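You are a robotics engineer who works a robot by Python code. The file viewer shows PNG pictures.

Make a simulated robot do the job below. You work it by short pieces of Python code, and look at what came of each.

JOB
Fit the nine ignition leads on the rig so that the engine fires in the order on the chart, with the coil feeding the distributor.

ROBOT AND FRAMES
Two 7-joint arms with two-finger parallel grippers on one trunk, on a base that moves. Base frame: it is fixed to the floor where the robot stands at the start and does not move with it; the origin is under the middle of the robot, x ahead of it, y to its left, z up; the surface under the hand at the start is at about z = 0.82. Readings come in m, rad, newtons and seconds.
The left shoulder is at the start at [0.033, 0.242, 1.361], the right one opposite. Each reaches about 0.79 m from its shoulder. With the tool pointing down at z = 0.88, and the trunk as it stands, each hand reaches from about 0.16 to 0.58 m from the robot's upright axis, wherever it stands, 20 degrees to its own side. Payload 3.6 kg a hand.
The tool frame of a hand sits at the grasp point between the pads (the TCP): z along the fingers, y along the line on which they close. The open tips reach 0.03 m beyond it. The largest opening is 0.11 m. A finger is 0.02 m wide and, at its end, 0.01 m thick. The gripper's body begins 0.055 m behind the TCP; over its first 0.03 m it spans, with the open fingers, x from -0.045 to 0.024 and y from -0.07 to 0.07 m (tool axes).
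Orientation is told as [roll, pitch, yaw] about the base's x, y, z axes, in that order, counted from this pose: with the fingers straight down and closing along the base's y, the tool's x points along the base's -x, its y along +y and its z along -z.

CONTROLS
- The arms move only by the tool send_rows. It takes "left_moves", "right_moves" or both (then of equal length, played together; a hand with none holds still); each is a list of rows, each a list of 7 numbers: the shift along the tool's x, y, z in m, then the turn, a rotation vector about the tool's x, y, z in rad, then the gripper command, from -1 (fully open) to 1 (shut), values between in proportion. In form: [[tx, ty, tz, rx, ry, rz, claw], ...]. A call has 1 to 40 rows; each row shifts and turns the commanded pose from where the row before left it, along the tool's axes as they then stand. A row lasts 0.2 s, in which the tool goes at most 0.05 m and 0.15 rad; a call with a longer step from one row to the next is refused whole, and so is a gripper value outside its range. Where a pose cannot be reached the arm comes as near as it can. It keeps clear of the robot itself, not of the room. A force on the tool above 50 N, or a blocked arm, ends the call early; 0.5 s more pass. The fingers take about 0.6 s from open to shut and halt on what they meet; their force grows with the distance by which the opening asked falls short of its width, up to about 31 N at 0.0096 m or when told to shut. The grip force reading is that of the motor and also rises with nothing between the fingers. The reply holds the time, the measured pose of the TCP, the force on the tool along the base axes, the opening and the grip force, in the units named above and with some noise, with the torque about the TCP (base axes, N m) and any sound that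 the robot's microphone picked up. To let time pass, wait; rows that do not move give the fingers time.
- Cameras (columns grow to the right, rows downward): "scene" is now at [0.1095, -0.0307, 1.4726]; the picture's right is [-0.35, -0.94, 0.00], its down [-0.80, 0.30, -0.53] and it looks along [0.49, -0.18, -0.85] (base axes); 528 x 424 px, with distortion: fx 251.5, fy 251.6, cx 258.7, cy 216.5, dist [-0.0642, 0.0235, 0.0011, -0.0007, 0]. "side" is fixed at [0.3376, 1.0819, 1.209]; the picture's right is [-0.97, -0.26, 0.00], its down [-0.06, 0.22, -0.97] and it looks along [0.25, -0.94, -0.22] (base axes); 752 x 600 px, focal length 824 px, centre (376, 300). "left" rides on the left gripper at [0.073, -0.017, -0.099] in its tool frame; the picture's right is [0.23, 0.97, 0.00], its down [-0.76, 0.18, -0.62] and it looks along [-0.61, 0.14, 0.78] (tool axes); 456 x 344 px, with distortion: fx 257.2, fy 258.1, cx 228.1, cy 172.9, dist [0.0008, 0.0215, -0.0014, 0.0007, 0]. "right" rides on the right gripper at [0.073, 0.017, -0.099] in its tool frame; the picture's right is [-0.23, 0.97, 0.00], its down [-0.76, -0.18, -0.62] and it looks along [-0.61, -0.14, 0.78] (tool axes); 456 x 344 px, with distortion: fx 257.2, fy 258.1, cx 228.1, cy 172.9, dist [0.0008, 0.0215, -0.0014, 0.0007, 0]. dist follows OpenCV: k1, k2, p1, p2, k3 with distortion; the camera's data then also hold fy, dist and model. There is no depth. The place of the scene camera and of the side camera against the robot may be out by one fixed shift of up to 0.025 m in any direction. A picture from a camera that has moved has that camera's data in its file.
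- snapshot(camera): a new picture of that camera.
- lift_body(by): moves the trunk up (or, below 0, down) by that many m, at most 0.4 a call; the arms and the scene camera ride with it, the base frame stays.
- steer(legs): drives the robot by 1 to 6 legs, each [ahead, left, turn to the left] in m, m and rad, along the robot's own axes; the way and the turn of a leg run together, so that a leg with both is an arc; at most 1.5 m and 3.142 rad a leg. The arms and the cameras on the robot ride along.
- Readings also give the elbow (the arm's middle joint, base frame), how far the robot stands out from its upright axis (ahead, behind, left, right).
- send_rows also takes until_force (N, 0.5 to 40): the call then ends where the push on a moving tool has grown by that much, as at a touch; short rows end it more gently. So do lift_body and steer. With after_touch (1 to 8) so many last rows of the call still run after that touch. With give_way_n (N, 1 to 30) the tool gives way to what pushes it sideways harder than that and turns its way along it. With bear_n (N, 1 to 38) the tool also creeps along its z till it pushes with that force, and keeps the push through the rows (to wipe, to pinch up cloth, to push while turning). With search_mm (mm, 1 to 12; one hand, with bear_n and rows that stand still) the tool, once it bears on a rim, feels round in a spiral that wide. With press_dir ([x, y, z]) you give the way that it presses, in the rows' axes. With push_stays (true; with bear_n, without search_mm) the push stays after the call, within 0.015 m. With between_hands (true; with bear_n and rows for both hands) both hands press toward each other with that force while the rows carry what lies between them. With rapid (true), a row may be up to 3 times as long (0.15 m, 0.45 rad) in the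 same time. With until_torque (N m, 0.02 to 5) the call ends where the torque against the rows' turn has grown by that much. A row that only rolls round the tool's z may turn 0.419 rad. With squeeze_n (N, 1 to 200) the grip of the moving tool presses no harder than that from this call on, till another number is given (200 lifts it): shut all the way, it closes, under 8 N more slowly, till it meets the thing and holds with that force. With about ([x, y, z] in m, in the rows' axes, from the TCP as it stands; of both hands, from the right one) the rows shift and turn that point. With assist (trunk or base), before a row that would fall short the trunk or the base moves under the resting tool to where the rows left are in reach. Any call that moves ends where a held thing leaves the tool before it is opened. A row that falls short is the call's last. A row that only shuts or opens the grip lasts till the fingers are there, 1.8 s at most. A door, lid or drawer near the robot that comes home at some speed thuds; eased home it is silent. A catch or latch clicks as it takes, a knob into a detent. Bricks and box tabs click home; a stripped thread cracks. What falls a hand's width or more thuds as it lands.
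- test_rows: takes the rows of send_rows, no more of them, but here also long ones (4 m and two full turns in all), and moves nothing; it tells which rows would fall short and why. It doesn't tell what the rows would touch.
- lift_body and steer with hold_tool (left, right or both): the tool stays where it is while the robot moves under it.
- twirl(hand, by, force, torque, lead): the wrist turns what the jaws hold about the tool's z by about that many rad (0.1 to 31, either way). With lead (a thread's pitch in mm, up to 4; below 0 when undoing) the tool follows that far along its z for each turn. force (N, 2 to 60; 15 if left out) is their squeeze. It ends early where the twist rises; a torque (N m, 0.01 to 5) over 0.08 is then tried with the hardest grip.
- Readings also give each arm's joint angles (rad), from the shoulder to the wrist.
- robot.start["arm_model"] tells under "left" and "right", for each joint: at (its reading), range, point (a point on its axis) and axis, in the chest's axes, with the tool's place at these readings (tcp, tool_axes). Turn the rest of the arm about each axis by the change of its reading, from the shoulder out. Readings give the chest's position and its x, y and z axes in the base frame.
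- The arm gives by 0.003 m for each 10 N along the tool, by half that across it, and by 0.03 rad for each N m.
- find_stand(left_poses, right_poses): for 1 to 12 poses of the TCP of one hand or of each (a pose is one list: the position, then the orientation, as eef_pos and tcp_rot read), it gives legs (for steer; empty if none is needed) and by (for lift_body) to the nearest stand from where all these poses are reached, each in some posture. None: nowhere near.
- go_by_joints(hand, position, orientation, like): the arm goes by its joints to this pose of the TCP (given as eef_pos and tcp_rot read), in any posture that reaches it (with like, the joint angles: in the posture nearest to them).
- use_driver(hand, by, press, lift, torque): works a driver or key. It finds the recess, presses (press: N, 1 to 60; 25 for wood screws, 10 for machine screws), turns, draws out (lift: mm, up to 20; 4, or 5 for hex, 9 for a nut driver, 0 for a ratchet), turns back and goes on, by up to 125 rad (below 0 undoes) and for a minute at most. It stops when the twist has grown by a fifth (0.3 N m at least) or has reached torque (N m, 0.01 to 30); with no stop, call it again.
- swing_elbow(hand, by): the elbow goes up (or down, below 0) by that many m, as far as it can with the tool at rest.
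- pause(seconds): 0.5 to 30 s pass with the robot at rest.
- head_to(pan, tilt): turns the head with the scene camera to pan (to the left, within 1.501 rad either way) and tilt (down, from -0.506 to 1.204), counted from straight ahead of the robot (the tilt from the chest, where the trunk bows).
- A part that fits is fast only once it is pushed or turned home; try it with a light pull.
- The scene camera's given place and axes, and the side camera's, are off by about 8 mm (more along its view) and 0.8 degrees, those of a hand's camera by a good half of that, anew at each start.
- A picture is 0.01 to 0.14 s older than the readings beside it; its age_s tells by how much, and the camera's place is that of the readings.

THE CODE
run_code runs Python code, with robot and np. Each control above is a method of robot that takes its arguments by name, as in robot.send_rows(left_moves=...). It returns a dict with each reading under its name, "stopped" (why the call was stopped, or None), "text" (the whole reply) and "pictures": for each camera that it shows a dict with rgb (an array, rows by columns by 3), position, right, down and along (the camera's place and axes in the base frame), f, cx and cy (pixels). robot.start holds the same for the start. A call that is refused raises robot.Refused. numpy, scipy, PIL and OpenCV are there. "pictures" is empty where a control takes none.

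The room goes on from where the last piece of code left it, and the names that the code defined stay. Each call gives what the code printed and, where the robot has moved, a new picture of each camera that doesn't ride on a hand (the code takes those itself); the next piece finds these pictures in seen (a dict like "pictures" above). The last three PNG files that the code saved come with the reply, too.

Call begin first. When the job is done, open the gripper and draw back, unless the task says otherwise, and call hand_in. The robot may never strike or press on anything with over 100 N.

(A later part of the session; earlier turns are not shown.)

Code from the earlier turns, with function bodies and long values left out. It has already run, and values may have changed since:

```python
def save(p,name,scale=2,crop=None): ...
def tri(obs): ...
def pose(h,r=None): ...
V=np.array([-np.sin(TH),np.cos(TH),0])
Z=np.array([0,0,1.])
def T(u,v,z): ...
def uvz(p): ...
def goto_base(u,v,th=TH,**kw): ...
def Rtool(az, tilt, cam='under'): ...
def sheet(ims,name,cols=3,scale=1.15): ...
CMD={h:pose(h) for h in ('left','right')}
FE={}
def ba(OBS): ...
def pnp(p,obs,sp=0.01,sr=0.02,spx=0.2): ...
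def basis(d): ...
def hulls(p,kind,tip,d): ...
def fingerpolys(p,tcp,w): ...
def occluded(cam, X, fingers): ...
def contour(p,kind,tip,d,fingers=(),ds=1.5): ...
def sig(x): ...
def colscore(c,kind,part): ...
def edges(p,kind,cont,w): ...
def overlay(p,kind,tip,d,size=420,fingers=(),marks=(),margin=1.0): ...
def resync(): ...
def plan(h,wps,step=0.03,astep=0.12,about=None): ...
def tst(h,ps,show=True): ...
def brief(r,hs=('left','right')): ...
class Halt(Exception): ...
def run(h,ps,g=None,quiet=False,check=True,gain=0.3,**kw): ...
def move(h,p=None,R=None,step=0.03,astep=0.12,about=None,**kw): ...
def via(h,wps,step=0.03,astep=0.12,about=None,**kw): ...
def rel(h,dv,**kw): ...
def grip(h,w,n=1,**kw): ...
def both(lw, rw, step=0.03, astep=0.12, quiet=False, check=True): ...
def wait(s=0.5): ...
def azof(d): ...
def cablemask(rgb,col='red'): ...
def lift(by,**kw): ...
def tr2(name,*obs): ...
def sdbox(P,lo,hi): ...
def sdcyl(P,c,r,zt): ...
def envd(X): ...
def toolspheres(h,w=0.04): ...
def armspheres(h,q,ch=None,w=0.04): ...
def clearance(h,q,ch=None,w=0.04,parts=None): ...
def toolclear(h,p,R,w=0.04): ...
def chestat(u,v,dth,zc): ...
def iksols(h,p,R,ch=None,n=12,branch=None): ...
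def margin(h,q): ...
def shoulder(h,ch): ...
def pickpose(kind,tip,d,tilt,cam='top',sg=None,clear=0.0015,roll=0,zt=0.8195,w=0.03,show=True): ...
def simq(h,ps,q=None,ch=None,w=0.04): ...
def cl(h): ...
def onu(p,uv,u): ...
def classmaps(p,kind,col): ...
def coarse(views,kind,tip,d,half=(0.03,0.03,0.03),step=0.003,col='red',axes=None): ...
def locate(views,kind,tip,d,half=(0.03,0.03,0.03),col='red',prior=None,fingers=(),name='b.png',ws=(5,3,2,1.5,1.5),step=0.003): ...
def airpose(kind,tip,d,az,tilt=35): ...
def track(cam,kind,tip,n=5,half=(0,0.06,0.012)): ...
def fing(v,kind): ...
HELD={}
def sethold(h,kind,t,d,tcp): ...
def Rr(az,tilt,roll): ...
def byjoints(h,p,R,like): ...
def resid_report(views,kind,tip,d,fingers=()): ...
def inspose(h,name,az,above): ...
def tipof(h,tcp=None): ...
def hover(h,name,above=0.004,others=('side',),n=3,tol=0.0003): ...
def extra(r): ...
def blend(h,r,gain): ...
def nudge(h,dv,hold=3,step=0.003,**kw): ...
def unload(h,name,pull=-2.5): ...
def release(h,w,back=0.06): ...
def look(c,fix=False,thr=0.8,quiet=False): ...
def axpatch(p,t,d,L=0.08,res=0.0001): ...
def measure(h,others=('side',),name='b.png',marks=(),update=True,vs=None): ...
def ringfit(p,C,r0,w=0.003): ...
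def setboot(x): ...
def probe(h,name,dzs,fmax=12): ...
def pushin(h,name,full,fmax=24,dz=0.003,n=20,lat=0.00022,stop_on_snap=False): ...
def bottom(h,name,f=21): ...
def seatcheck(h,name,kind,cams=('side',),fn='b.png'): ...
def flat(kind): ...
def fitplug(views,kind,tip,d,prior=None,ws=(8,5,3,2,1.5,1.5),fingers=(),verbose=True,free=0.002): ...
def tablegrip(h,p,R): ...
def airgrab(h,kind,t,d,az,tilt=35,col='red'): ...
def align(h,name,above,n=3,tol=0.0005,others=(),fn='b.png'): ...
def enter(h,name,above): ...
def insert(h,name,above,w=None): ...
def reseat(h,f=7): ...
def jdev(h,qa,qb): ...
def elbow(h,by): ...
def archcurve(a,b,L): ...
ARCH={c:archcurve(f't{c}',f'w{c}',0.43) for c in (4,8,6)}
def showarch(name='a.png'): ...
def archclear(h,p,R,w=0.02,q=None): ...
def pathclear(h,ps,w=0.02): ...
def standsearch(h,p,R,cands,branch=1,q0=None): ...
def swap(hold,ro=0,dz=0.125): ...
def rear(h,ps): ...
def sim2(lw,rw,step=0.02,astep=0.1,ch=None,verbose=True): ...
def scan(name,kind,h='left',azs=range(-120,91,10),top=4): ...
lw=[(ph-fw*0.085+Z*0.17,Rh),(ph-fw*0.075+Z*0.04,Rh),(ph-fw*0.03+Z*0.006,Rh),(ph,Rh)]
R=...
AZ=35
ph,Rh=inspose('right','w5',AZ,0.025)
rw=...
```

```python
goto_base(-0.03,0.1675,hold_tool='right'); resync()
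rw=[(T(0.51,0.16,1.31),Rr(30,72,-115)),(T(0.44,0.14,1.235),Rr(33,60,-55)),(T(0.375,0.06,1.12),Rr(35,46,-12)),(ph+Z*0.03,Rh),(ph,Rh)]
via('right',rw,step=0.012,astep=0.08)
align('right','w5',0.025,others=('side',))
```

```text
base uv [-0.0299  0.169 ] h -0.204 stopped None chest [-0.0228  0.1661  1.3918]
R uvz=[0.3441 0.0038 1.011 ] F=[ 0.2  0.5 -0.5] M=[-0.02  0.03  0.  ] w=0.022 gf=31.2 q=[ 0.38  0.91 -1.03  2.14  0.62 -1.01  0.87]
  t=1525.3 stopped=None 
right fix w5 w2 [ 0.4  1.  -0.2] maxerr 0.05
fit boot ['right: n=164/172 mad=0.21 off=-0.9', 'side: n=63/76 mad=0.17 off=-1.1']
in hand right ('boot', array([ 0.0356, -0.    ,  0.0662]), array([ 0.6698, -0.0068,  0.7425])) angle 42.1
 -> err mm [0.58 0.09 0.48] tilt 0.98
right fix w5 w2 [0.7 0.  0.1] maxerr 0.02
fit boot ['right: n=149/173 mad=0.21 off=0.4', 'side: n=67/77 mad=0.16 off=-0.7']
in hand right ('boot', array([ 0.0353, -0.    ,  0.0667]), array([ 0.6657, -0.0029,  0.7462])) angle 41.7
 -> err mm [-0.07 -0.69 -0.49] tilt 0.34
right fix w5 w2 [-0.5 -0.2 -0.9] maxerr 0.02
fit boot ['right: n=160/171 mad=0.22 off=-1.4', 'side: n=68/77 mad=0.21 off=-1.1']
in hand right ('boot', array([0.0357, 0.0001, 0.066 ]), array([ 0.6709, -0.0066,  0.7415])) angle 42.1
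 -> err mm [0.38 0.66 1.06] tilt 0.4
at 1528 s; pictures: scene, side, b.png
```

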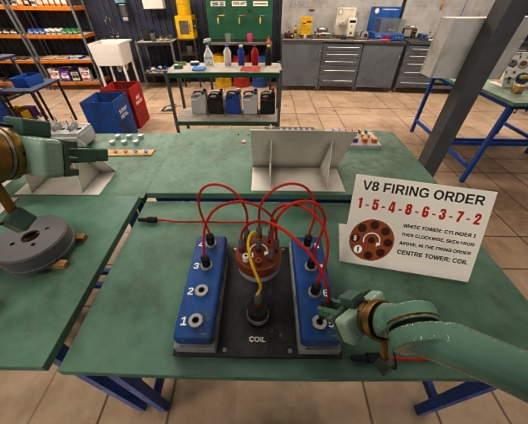

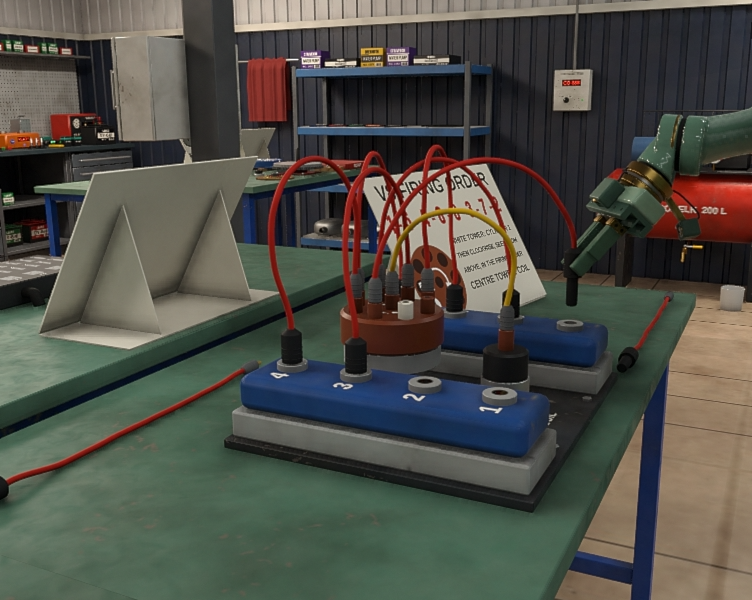

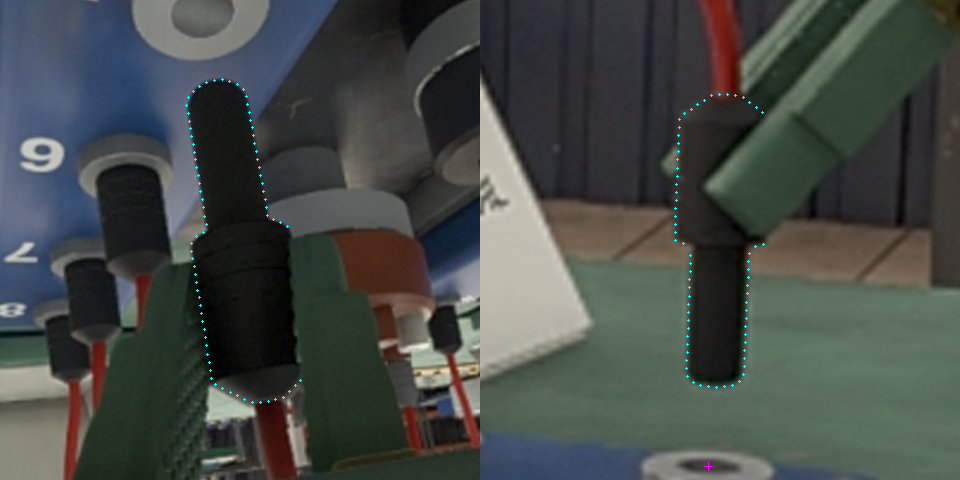

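```python
nudge('right',T(0.0005,0.0004,0))
insert('right','w5',0.025)
seatcheck('right','w5','boot')
ARCH[5]=archcurve('t5','w5',0.43)
```

```text
enter [  1.1   1.3 -10.7] F [-0.4  0.9 -1.2] None 
  tip-hole [  0.1   0.8 -13.6] F [-0.3  1.  -1.4] M [-0.02  0.02  0.01]  
  tip-hole [  0.5   0.9 -16.3] F [-1.1 -0.4  4.1] M [-0.03  0.04 -0.01]  
  tip-hole [ -0.5   0.7 -20. ] F [-0.1  0.4  3.1] M [-0.03  0.   -0.03]  
  tip-hole [ -0.2   0.1 -23.4] F [-0.7 -1.6  7.3] M [-0.03  0.   -0.05]  
  tip-hole [  0.4  -0.1 -25.4] F [-2.3 -1.3 13.8] M [ 0.01 -0.08 -0.01]  
  tip-hole [  0.6   1.1 -29.7] F [-1.3 -2.8 10. ] M [-0.05 -0.03 -0.01]  
  tip-hole [  0.6  -0.  -35.1] F [ 0.5  0.3 10.4] M [ 0.05 -0.16  0.01]  
  tip-hole [ -0.   -0.1 -38.8] F [ 0.3 -0.1  9.8] M [-0.01 -0.2  -0.01]  
  tip-hole [  0.6   0.2 -40.2] F [-0.5 -2.  13.3] M [-0.04 -0.12 -0.04]  heard: snap
  tip-hole [  0.6   0.6 -40.3] F [-0.9 -0.2 22. ] M [-0.08 -0.11 -0.05]  
  up: depth -40.3 F [ 0.8  0.3 11.3] 
  up: depth -40.2 F [1.8 1.9 3.9] 
  up: depth -40.2 F [ 3.3  2.  -2.6] 
  reseat 7.6 eased [1.2 2.8 3.4] 
  opened F [ 0.8 -0.3 -0.1] cmd-meas [-0.7 -1.4  0.4] 
R uvz=[ 0.2946 -0.0339  0.9921] F=[ 1.   0.1 -0.3] M=[ 0.   -0.01  0.02] w=0.038 gf=0.0 q=[ 0.18  1.07 -0.99  2.2   0.41 -0.8   0.91]
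  t=1555.3 stopped=None 
right fix w2 [ 0.1 -0.2 -0.1] maxerr 0.01
fit boot ['right: n=78/147 mad=0.16 off=0.4', 'side: n=50/90 mad=0.15 off=0.1']
SEAT w5 [ -0.1654   0.5361 -40.0873] [ 0.0008  0.0032 -1.    ]
at 1556 s; pictures: scene, side, b.png
```

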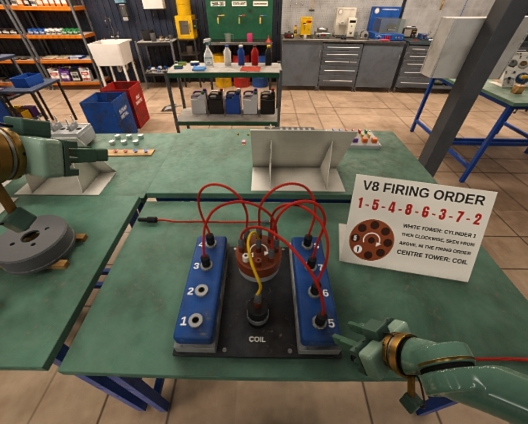

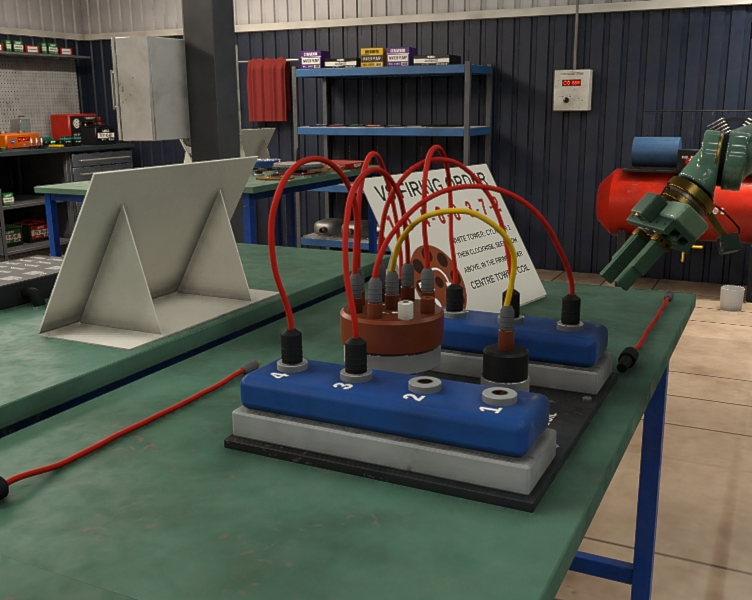

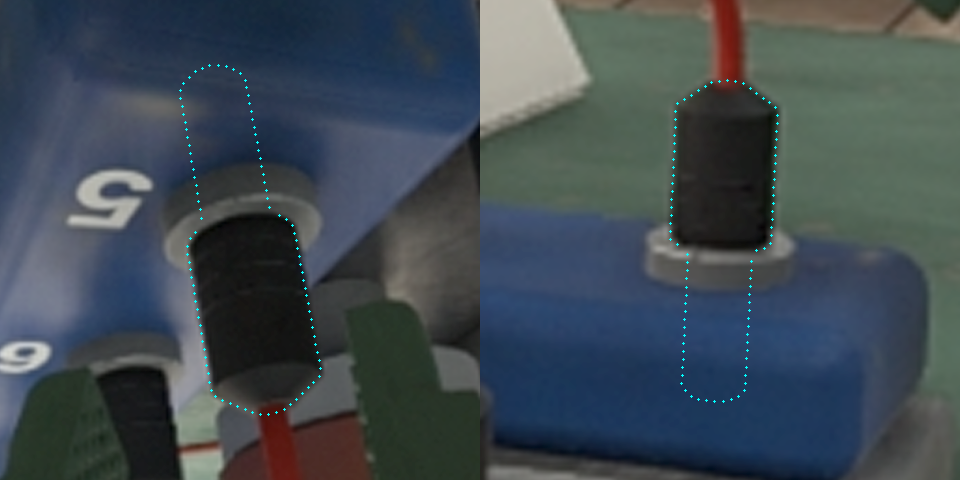

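```python
w=[(T(0.29,-0.09,1.01),Rtool(50,25)),(T(0.30,-0.11,0.95),Rtool(90,0))]
simq('right',plan('right',w)); pathclear('right',plan('right',w))
via('right',w,step=0.02)
grip('right',0.05,3,quiet=True)
v=look('right'); save(v,'a.png',1.5)
s=look('side'); c=look('scene',True)
tC,dC=locate([v,s],'boot',T(0.30,-0.07,0.831),V,(0.02,0.02,0.001),prior=flat('boot'),step=0.003)
```

```text
sim right clear (0.086, 'bankR', 'hand') margin 0.31 err 0.0 q [ 0.73  0.98 -1.35  1.91  1.38 -1.49 -0.16]
arch clearance right {4: 0.348, 8: 0.262, 6: 0.118, 3: 0.268, 7: 0.181, 'c': 0.23, 5: 0.088} q [ 0.73  0.98 -1.35  1.91  1.38 -1.49 -0.16] err 0.0
R uvz=[ 0.2988 -0.1102  0.9494] F=[-0.2 -0.6 -0.1] M=[ 0.   -0.01  0.01] w=0.038 gf=0.1 q=[ 0.71  0.98 -1.33  1.91  1.38 -1.5  -0.18]
  t=1558.4 stopped=None 
scene fix t1 w1 w2 [ 0.1 -0.3 -0.4] maxerr 0.03
coarse score 3.56 shift [ 0.001 -0.002 -0.001]
fit boot ['right: n=154/160 mad=0.10 off=0.9', 'side: n=48/48 mad=0.19 off=-0.0']
boot tip [ 0.3011 -0.0745  0.8314] dir [-0.0007  1.      0.0009]
at 1559 s; pictures: scene, side, a.png, b.png
```

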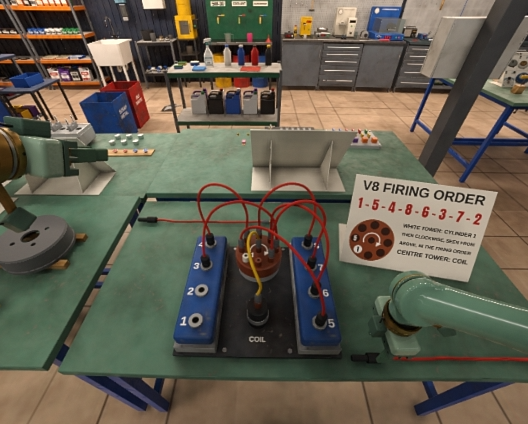

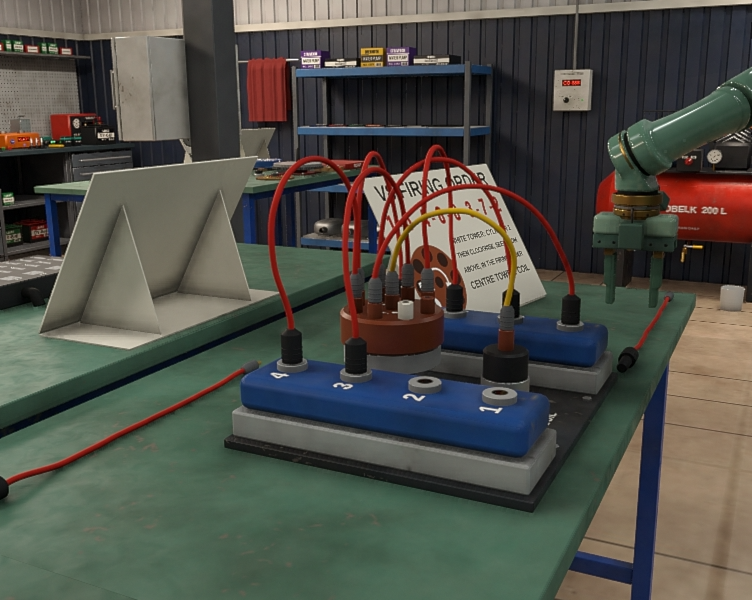

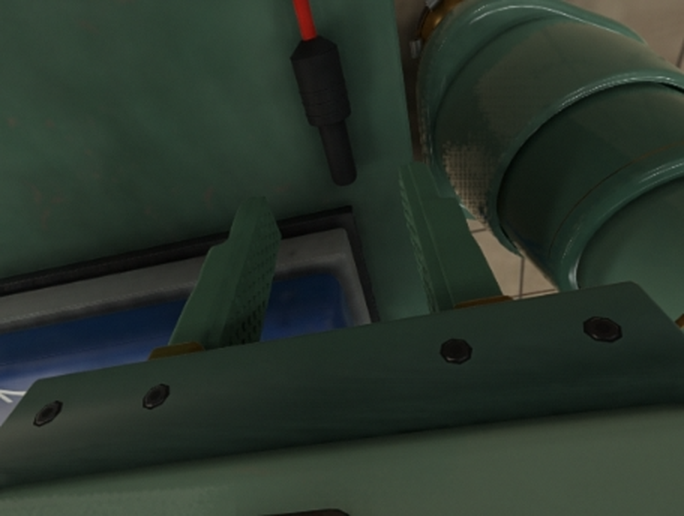

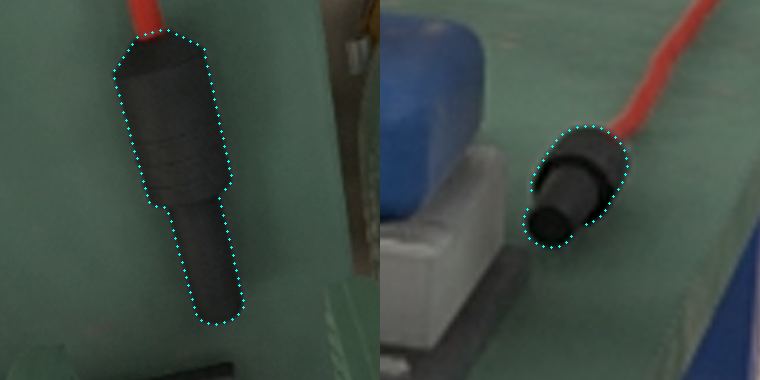

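```python
R=Rtool(azof(dC),0); p=tC-dC*0.057; p[2]=0.8525
w=[(p+T(0.003,-0.01,0.06),R),(T(0.34,-0.22,1.08),Rtool(60,22)),(T(0.42,-0.30,1.24),Rtool(20,52)),(T(0.48,-0.30,1.42),Rtool(5,78)),(T(0.50,-0.22,1.64),Rtool(10,90)),(T(0.535,0.16,1.72),Rtool(20,90))]
sim2([(None,None)]*7,[(p,R)]+w)
for x in w: print(np.linalg.norm(x[0]-T(0.30,-0.57,0.83)).round(3))
```

```text
arms 0.471 margin 0.20 err 0.0000 span max 0.000 end 0.000 arch L 0.264 R 0.086 [ 1.1  1.3 -0.9  2.3  1.2 -1.1  1.2] [ 0.6  0.9 -1.3  1.6  1.2 -1.2 -0.4]
arms 0.473 margin 0.20 err 0.0000 span max 0.000 end 0.000 arch L 0.264 R 0.095 [ 1.1  1.3 -0.9  2.3  1.2 -1.1  1.2] [ 0.7  1.  -1.3  1.8  1.3 -1.4 -0.3]
arms 0.478 margin 0.20 err 0.0000 span max 0.000 end 0.000 arch L 0.264 R 0.125 [ 1.1  1.3 -0.9  2.3  1.2 -1.1  1.2] [ 0.7  1.4 -1.1  1.9  1.9 -1.1 -0.4]
arms 0.489 margin 0.20 err 0.0000 span max 0.000 end 0.000 arch L 0.264 R 0.237 [ 1.1  1.3 -0.9  2.3  1.2 -1.1  1.2] [ 0.8  1.7 -1.   1.9  1.9 -0.5 -0.1]
arms 0.490 margin 0.20 err 0.0001 span max 0.000 end 0.000 arch L 0.264 R 0.337 [ 1.1  1.3 -0.9  2.3  1.2 -1.1  1.2] [ 1.   1.6 -0.7  1.9  1.2 -0.6  0.7]
arms 0.480 margin 0.20 err 0.0000 span max 0.000 end 0.000 arch L 0.264 R 0.406 [ 1.1  1.3 -0.9  2.3  1.2 -1.1  1.2] [ 1.5  1.1 -0.6  1.7  1.4 -1.2  0.7]
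arms 0.328 margin 0.20 err 0.0000 span max 0.000 end 0.000 arch L 0.264 R 0.400 [ 1.1  1.3 -0.9  2.3  1.2 -1.1  1.2] [ 1.9  0.1 -0.9  1.3  1.  -1.4  1.1]
0.436
0.432
0.505
0.673
0.905
1.175
at 1559 s; pictures: none, as the robot has not moved
```

```python
goto_base(-0.03,-0.04,hold_tool='right'); resync()
v=look('right'); s=look('side')
tC,dC=locate([v,s],'boot',tC,dC,(0.006,0.006,0.001),prior=flat('boot'),step=0.002)
R=Rtool(azof(dC),0); p=tC-dC*0.057; p[2]=0.8525
w=[(p+T(0.003,-0.01,0.06),R),(T(0.35,-0.24,1.08),Rtool(60,22)),(T(0.43,-0.36,1.22),Rtool(20,52)),(T(0.48,-0.36,1.42),Rtool(5,78)),(T(0.49,-0.22,1.64),Rtool(10,90)),(T(0.475,-0.045,1.72),Rtool(20,90))]
sim2([(None,None)]*7,[(p,R)]+w)
```

```text
base uv [-0.0303 -0.0433] h -0.202 stopped None chest [-0.021  -0.042   1.3924]
coarse score 3.54 shift [ 0.     0.002 -0.001]
fit boot ['right: n=155/160 mad=0.13 off=0.8', 'side: n=48/48 mad=0.53 off=-0.4']
boot tip [ 0.2998 -0.0754  0.8313] dir [-0.0001  1.     -0.0034]
arms 0.337 margin 0.20 err 0.0000 span max 0.000 end 0.000 arch L 0.184 R 0.086 [ 1.1  1.3 -0.9  2.3  1.2 -1.1  1.2] [ 0.7  0.4 -1.5  1.5  1.1 -1.5  0. ]
arms 0.369 margin 0.20 err 0.0003 span max 0.000 end 0.000 arch L 0.184 R 0.097 [ 1.1  1.3 -0.9  2.3  1.2 -1.1  1.2] [ 0.7  0.5 -1.4  1.7  1.3 -1.7  0.2]
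arms 0.373 margin 0.20 err 0.0000 span max 0.000 end 0.000 arch L 0.184 R 0.128 [ 1.1  1.3 -0.9  2.3  1.2 -1.1  1.2] [ 0.8  1.  -1.1  2.1  1.5 -1.4  0.4]
arms 0.448 margin 0.20 err 0.0000 span max 0.000 end 0.000 arch L 0.184 R 0.258 [ 1.1  1.3 -0.9  2.3  1.2 -1.1  1.2] [ 0.7  1.4 -0.8  2.2  1.1 -0.9  0.8]
arms 0.484 margin 0.20 err 0.0000 span max 0.000 end 0.000 arch L 0.184 R 0.383 [ 1.1  1.3 -0.9  2.3  1.2 -1.1  1.2] [ 1.   1.2 -0.6  2.2  1.  -1.2  1.2]
arms 0.418 margin 0.20 err 0.0000 span max 0.000 end 0.000 arch L 0.184 R 0.449 [ 1.1  1.3 -0.9  2.3  1.2 -1.1  1.2] [ 1.6  0.6 -0.7  1.9  1.1 -1.7  1.3]
arms 0.320 margin 0.20 err 0.0000 span max 0.000 end 0.000 arch L 0.184 R 0.477 [ 1.1  1.3 -0.9  2.3  1.2 -1.1  1.2] [ 1.9  0.1 -0.8  1.5  1.1 -1.7  1.3]
at 1564 s; pictures: scene, side, b.png
```

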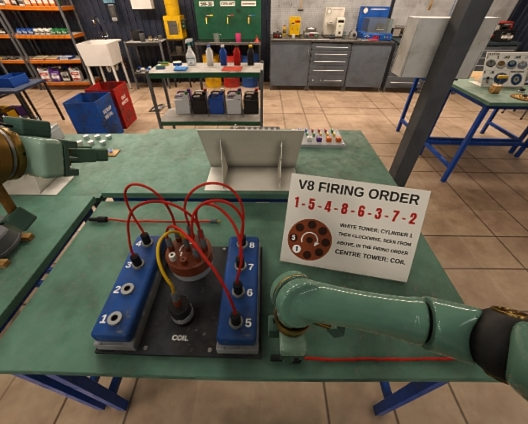

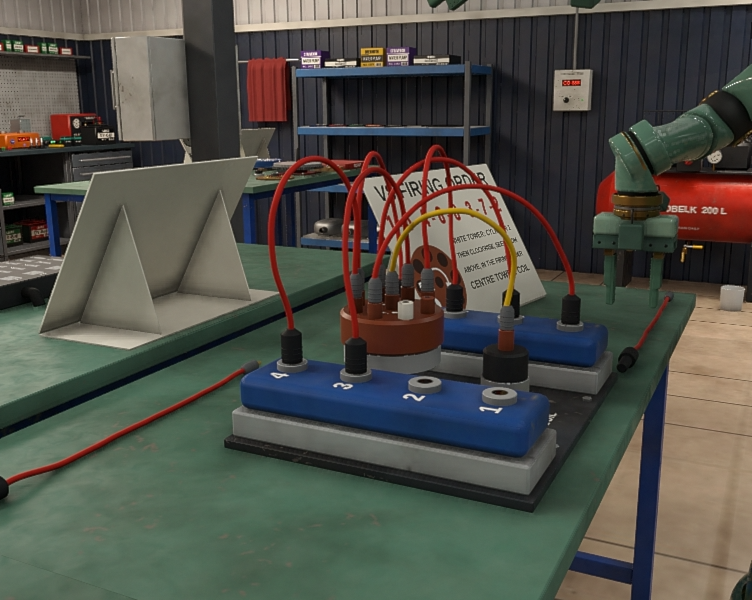

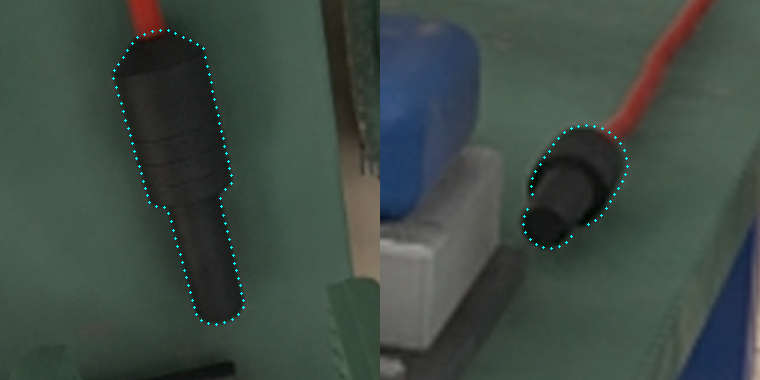

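```python
w[2]=(T(0.42,-0.36,1.20),Rtool(20,48)); w[3]=(T(0.45,-0.36,1.42),Rtool(5,76))
tablegrip('right',p,R)
sethold('right','boot',tC,dC,pose('right')); HELD['right'][1][1]=0; HELD['right'][2][1]=0
via('right',w[:3],step=0.012,astep=0.07)
c1=look('scene')
via('right',w[3:5],step=0.01,astep=0.06)
c2=look('scene')
sheet([c1['rgb'],c2['rgb']],'a.png',2,1.3)
```

```text
R uvz=[ 0.2997 -0.1324  0.8532] F=[-0.1 -0.6  0.4] M=[-0.03  0.03 -0.01] w=0.0497 gf=0.0 q=[ 0.67  0.38 -1.47  1.47  1.14 -1.49  0.05]
  t=1566.9 stopped=None 
R uvz=[ 0.2998 -0.1322  0.8527] F=[ 1.6 -0.1  0.4] M=[-0.    0.01 -0.01] w=0.0221 gf=30.4 q=[ 0.66  0.38 -1.47  1.47  1.14 -1.49  0.05]
  t=1567.6 stopped=None 
in hand right ('boot', array([-0.0568,  0.0002,  0.0215]), array([-1.    ,  0.0009,  0.0044])) angle -89.7
R uvz=[ 0.419  -0.3603  1.2008] F=[-0.8 -0.6  0.3] M=[-0.01 -0.    0.  ] w=0.0221 gf=31.0 q=[ 0.69  1.4  -0.83  2.21  1.17 -0.91  0.84]
  t=1575.9 stopped=None 
R uvz=[ 0.4922 -0.2206  1.6406] F=[ 0.2  0.1 -1.3] M=[0.01 0.02 0.02] w=0.0221 gf=31.3 q=[ 1.64  0.59 -0.71  1.91  1.1  -1.69  1.27]
  t=1587.0 stopped=None
at 1588 s; pictures: scene, side, a.png
```

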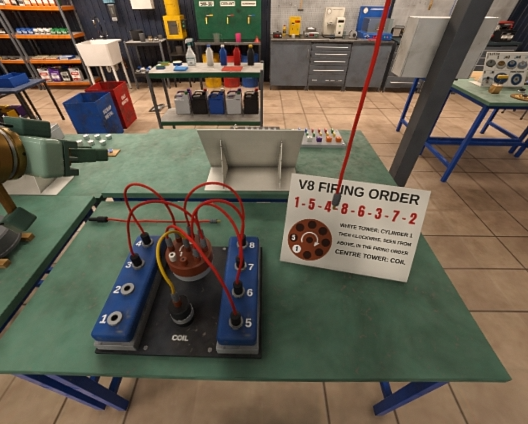

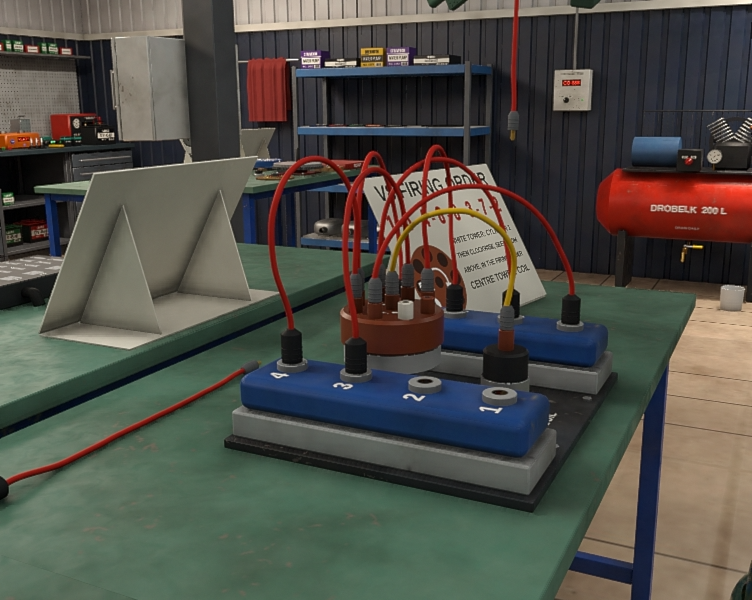

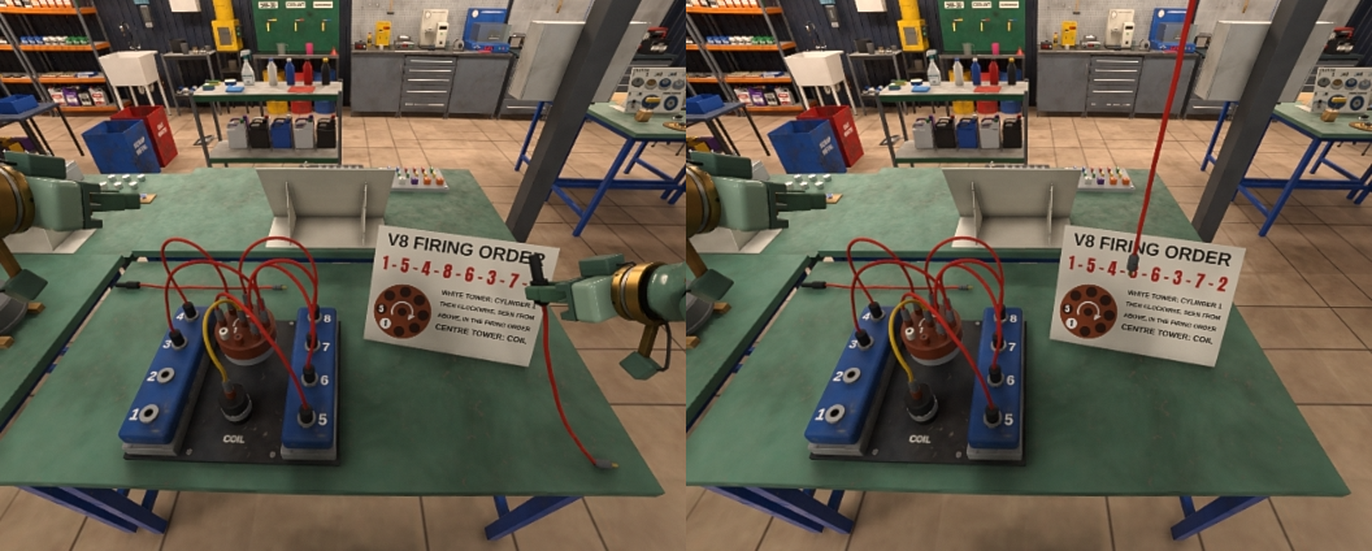

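```python
via('right',[(T(0.485,-0.16,1.73),Rtool(14,90)),(T(0.46,-0.055,1.735),Rtool(20,90))],step=0.01,astep=0.06)
goto_base(0.03,0.1675); resync()
wait(25)
s=look('side'); c=look('scene',True)
save(s,'a.png',1.2); save(c,'b.png',1.6); print(uvz(CMD['right'][0]))
```

```text
R uvz=[ 0.4599 -0.054   1.7356] F=[ 0.5 -0.1 -0.6] M=[-0.03  0.01  0.02] w=0.0221 gf=31.0 q=[ 1.96  0.16 -0.79  1.52  1.14 -1.7   1.29]
  t=1593.5 stopped=None 
base uv [0.0296 0.1698] h -0.2 stopped None chest [0.0401 0.1689 1.3914]
scene fix t1 w1 w2 [-0.  -0.3 -0.3] maxerr 0.02
[0.5217 0.1555 1.7374]
at 1621 s; pictures: scene, side, a.png, b.png
```

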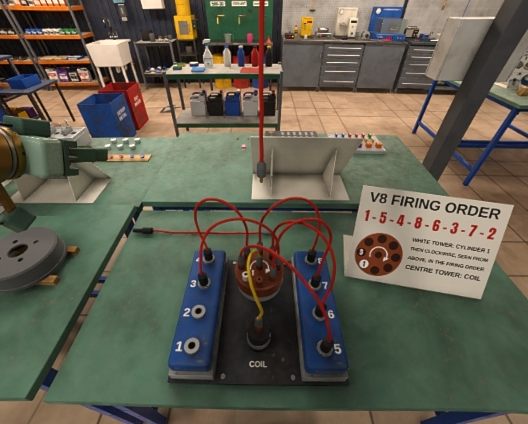

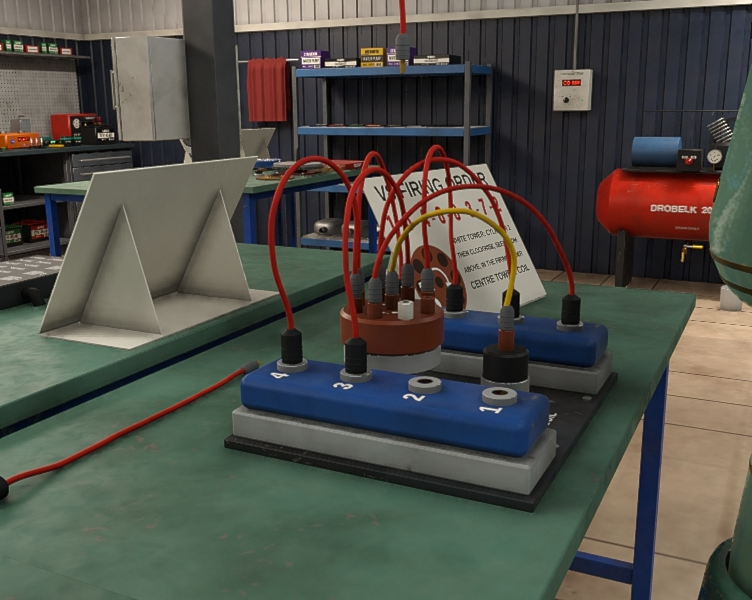

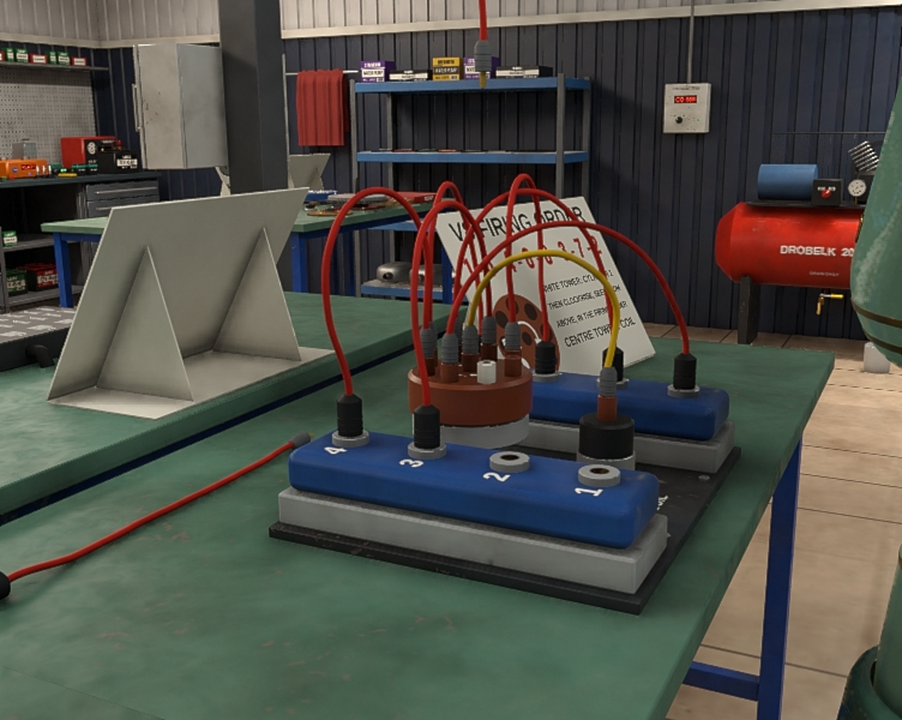

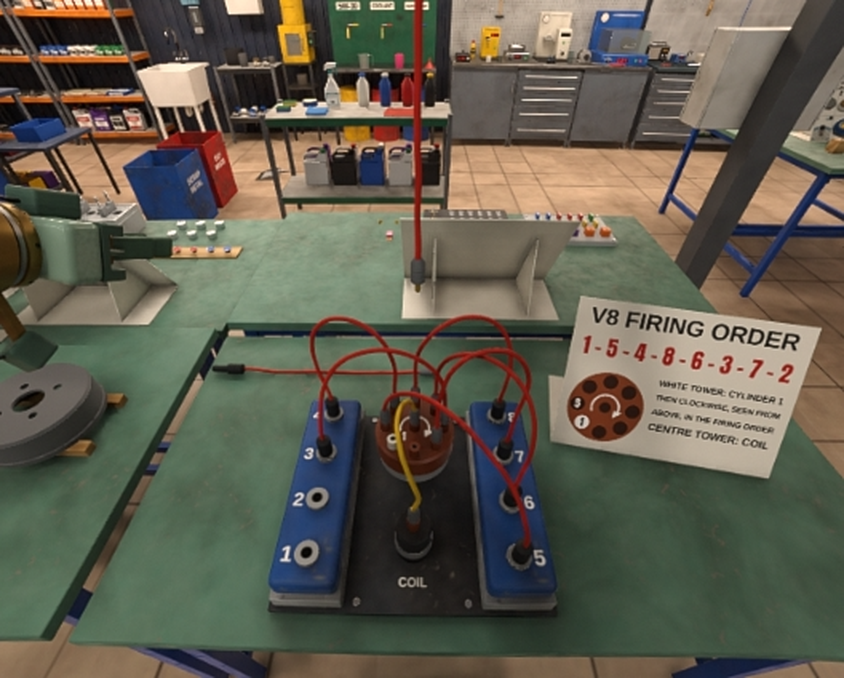

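```python
X,e=tri([(s,(402,73)),(c,(261,183))]); print(uvz(X),e)
tb,db=locate([s,c],'pin',X,-Z,(0.012,0.012,0.006),name='a.png')
via('left',[(T(0.48,0.33,1.32),Rtool(-22,48))],quiet=True)
airgrab('left','pin',tb,db,-25); print(HELD)
dz=0.165
def W(u,v,z,az,tl,r_): return (T(u,v,z+dz),Rr(az,tl,r_))
hw=[W(0.52,0.30,1.20,-15,60,25),W(0.54,0.29,1.38,-15,80,105),W(0.595,0.16,1.55,-20,90,180)]
ow=[W(0.54,0.04,1.42,45,70,25),W(0.55,0,1.27,45,55,55),W(0.53,0.08,1.175,45,50,85)]
sim2(hw,ow)
```

```text
[0.542  0.1649 1.2446] [1.2, 1.2]
coarse score 6.41 shift [0. 0. 0.]
fit pin ['side: n=58/69 mad=0.27 off=0.3', 'scene: n=32/37 mad=0.17 off=0.5']
pin tip [0.5426 0.1649 1.2456] dir [ 0.0243  0.0031 -0.9997]
left no fix
fit pin ['left: n=98/108 mad=0.24 off=2.6', 'side: n=58/68 mad=0.27 off=0.1']
pin tip [0.5413 0.1659 1.2463] dir [-0.0196  0.0003 -0.9998]
L uvz=[0.5292 0.1717 1.2978] F=[-0.5 -0.   0.2] M=[-0.   -0.03  0.02] w=0.0154 gf=31.1 q=[ 1.5   0.33 -1.25  1.77  1.63 -1.84  1.5 ]
  t=1629.3 stopped=None 
left no fix
in hand left ('pin', array([0.0175, 0.0001, 0.0503]), array([0.5741, 0.0001, 0.8188])) angle 35.0
fit pin ['left: n=98/110 mad=0.22 off=2.1', 'side: n=42/45 mad=0.21 off=0.1']
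in hand left ('pin', array([0.0161, 0.0003, 0.0513]), array([0.5514, 0.001 , 0.8342])) angle 33.5
{'right': ('boot', array([-0.0568,  0.    ,  0.0215]), array([-1.    ,  0.    ,  0.0044])), 'left': ('pin', array([0.0161, 0.0003, 0.0513]), array([0.5514, 0.001 , 0.8342]))}
arms 0.131 margin 0.28 err 0.0000 span max 0.400 end 0.305 arch L 0.129 R 0.353 [ 1.4  0.8 -1.1  2.2  1.3 -1.7  1.2] [ 1.6  0.5 -0.5  1.7  1.8 -1.7  1.2]
arms 0.233 margin 0.28 err 0.0002 span max 0.292 end 0.288 arch L 0.201 R 0.254 [ 1.8  0.7 -1.1  2.1  1.2 -1.6 -0.3] [ 1.3  0.7 -0.6  1.8  1.9 -1.7  1.6]
arms 0.202 margin 0.49 err 0.0001 span max 0.393 end 0.393 arch L 0.366 R 0.149 [ 2.2  0.2 -1.3  1.3  1.2 -1.2 -1.8] [ 1.2  0.6 -0.8  2.   1.6 -1.6  2.3]
at 1630 s; pictures: scene, side, a.png, b.png
```

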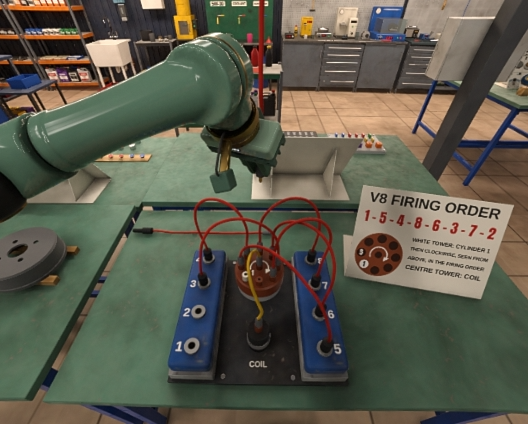

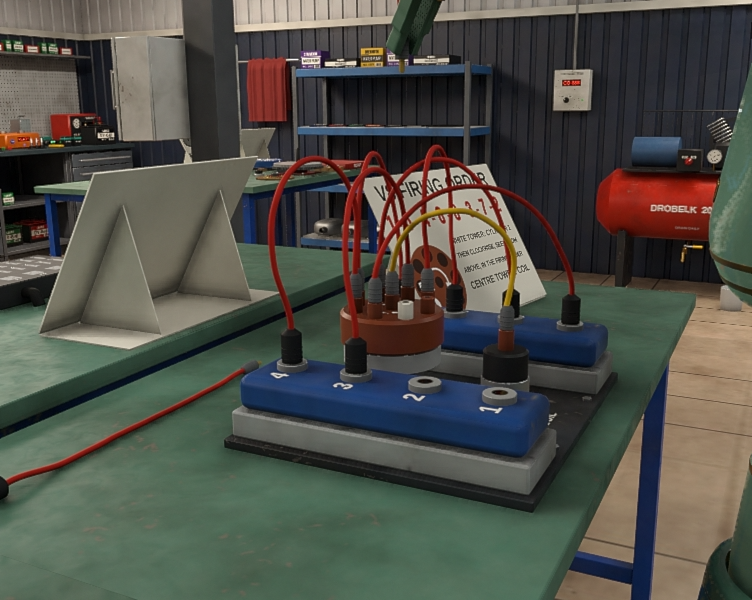

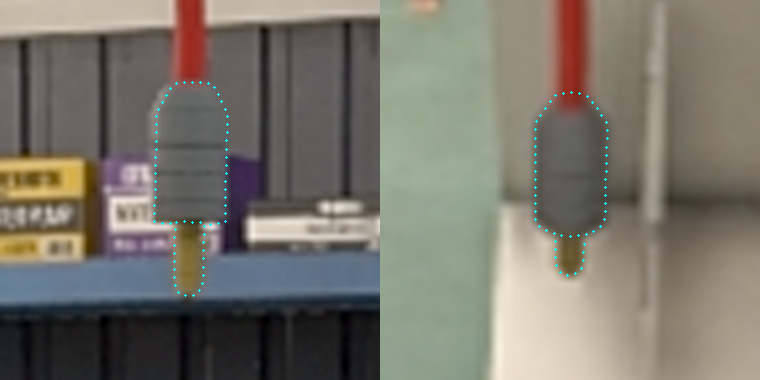

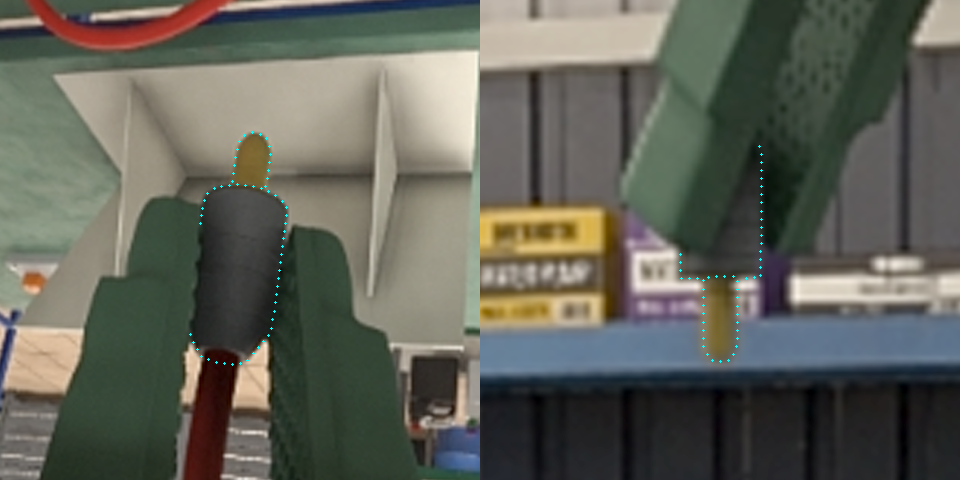

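```python
ow[2]=W(0.53,0.09,1.195,45,50,85); hw[2]=W(0.58,0.16,1.55,-20,90,180)
both(hw,ow,step=0.018,astep=0.09)
c1=look('scene')
grip('right',0.07,3,quiet=True); HELD.pop('right')
rel('right',-CMD['right'][1][:,2]*0.07+T(0.0,-0.05,0),step=0.02,quiet=True)
via('right',[W(0.46,-0.12,1.17,30,35,45),W(0.46,-0.14,1.15,25,35,0)])
wait(30)
s=look('side'); c=look('scene',True)
sheet([c1['rgb'],c['rgb']],'a.png',2,1.3)
```

```text
L uvz=[0.5813 0.16   1.7169] F=[-1.  -0.2 -0.7] M=[-0.01 -0.02 -0.02] w=0.0154 gf=30.9 q=[ 2.16  0.24 -1.26  1.34  1.17 -1.24 -1.82]
R uvz=[0.5287 0.0899 1.3587] F=[-0.4 -0.2  0.2] M=[ 0.05  0.03 -0.04] w=0.0221 gf=31.3 q=[ 1.27  0.6  -0.84  1.96  1.64 -1.63  2.35]
  t=1639.7 stopped=None 
R uvz=[ 0.4597 -0.1404  1.3149] F=[-0.8  0.9 -0.1] M=[-0.    0.02  0.01] w=0.0702 gf=0.1 q=[ 0.96  1.23 -0.54  2.17  1.96 -1.77  0.92]
  t=1646.2 stopped=None 
scene fix t1 w1 w2 [ 0.1 -0.3 -0.4] maxerr 0.02
at 1677 s; pictures: scene, side, a.png
```

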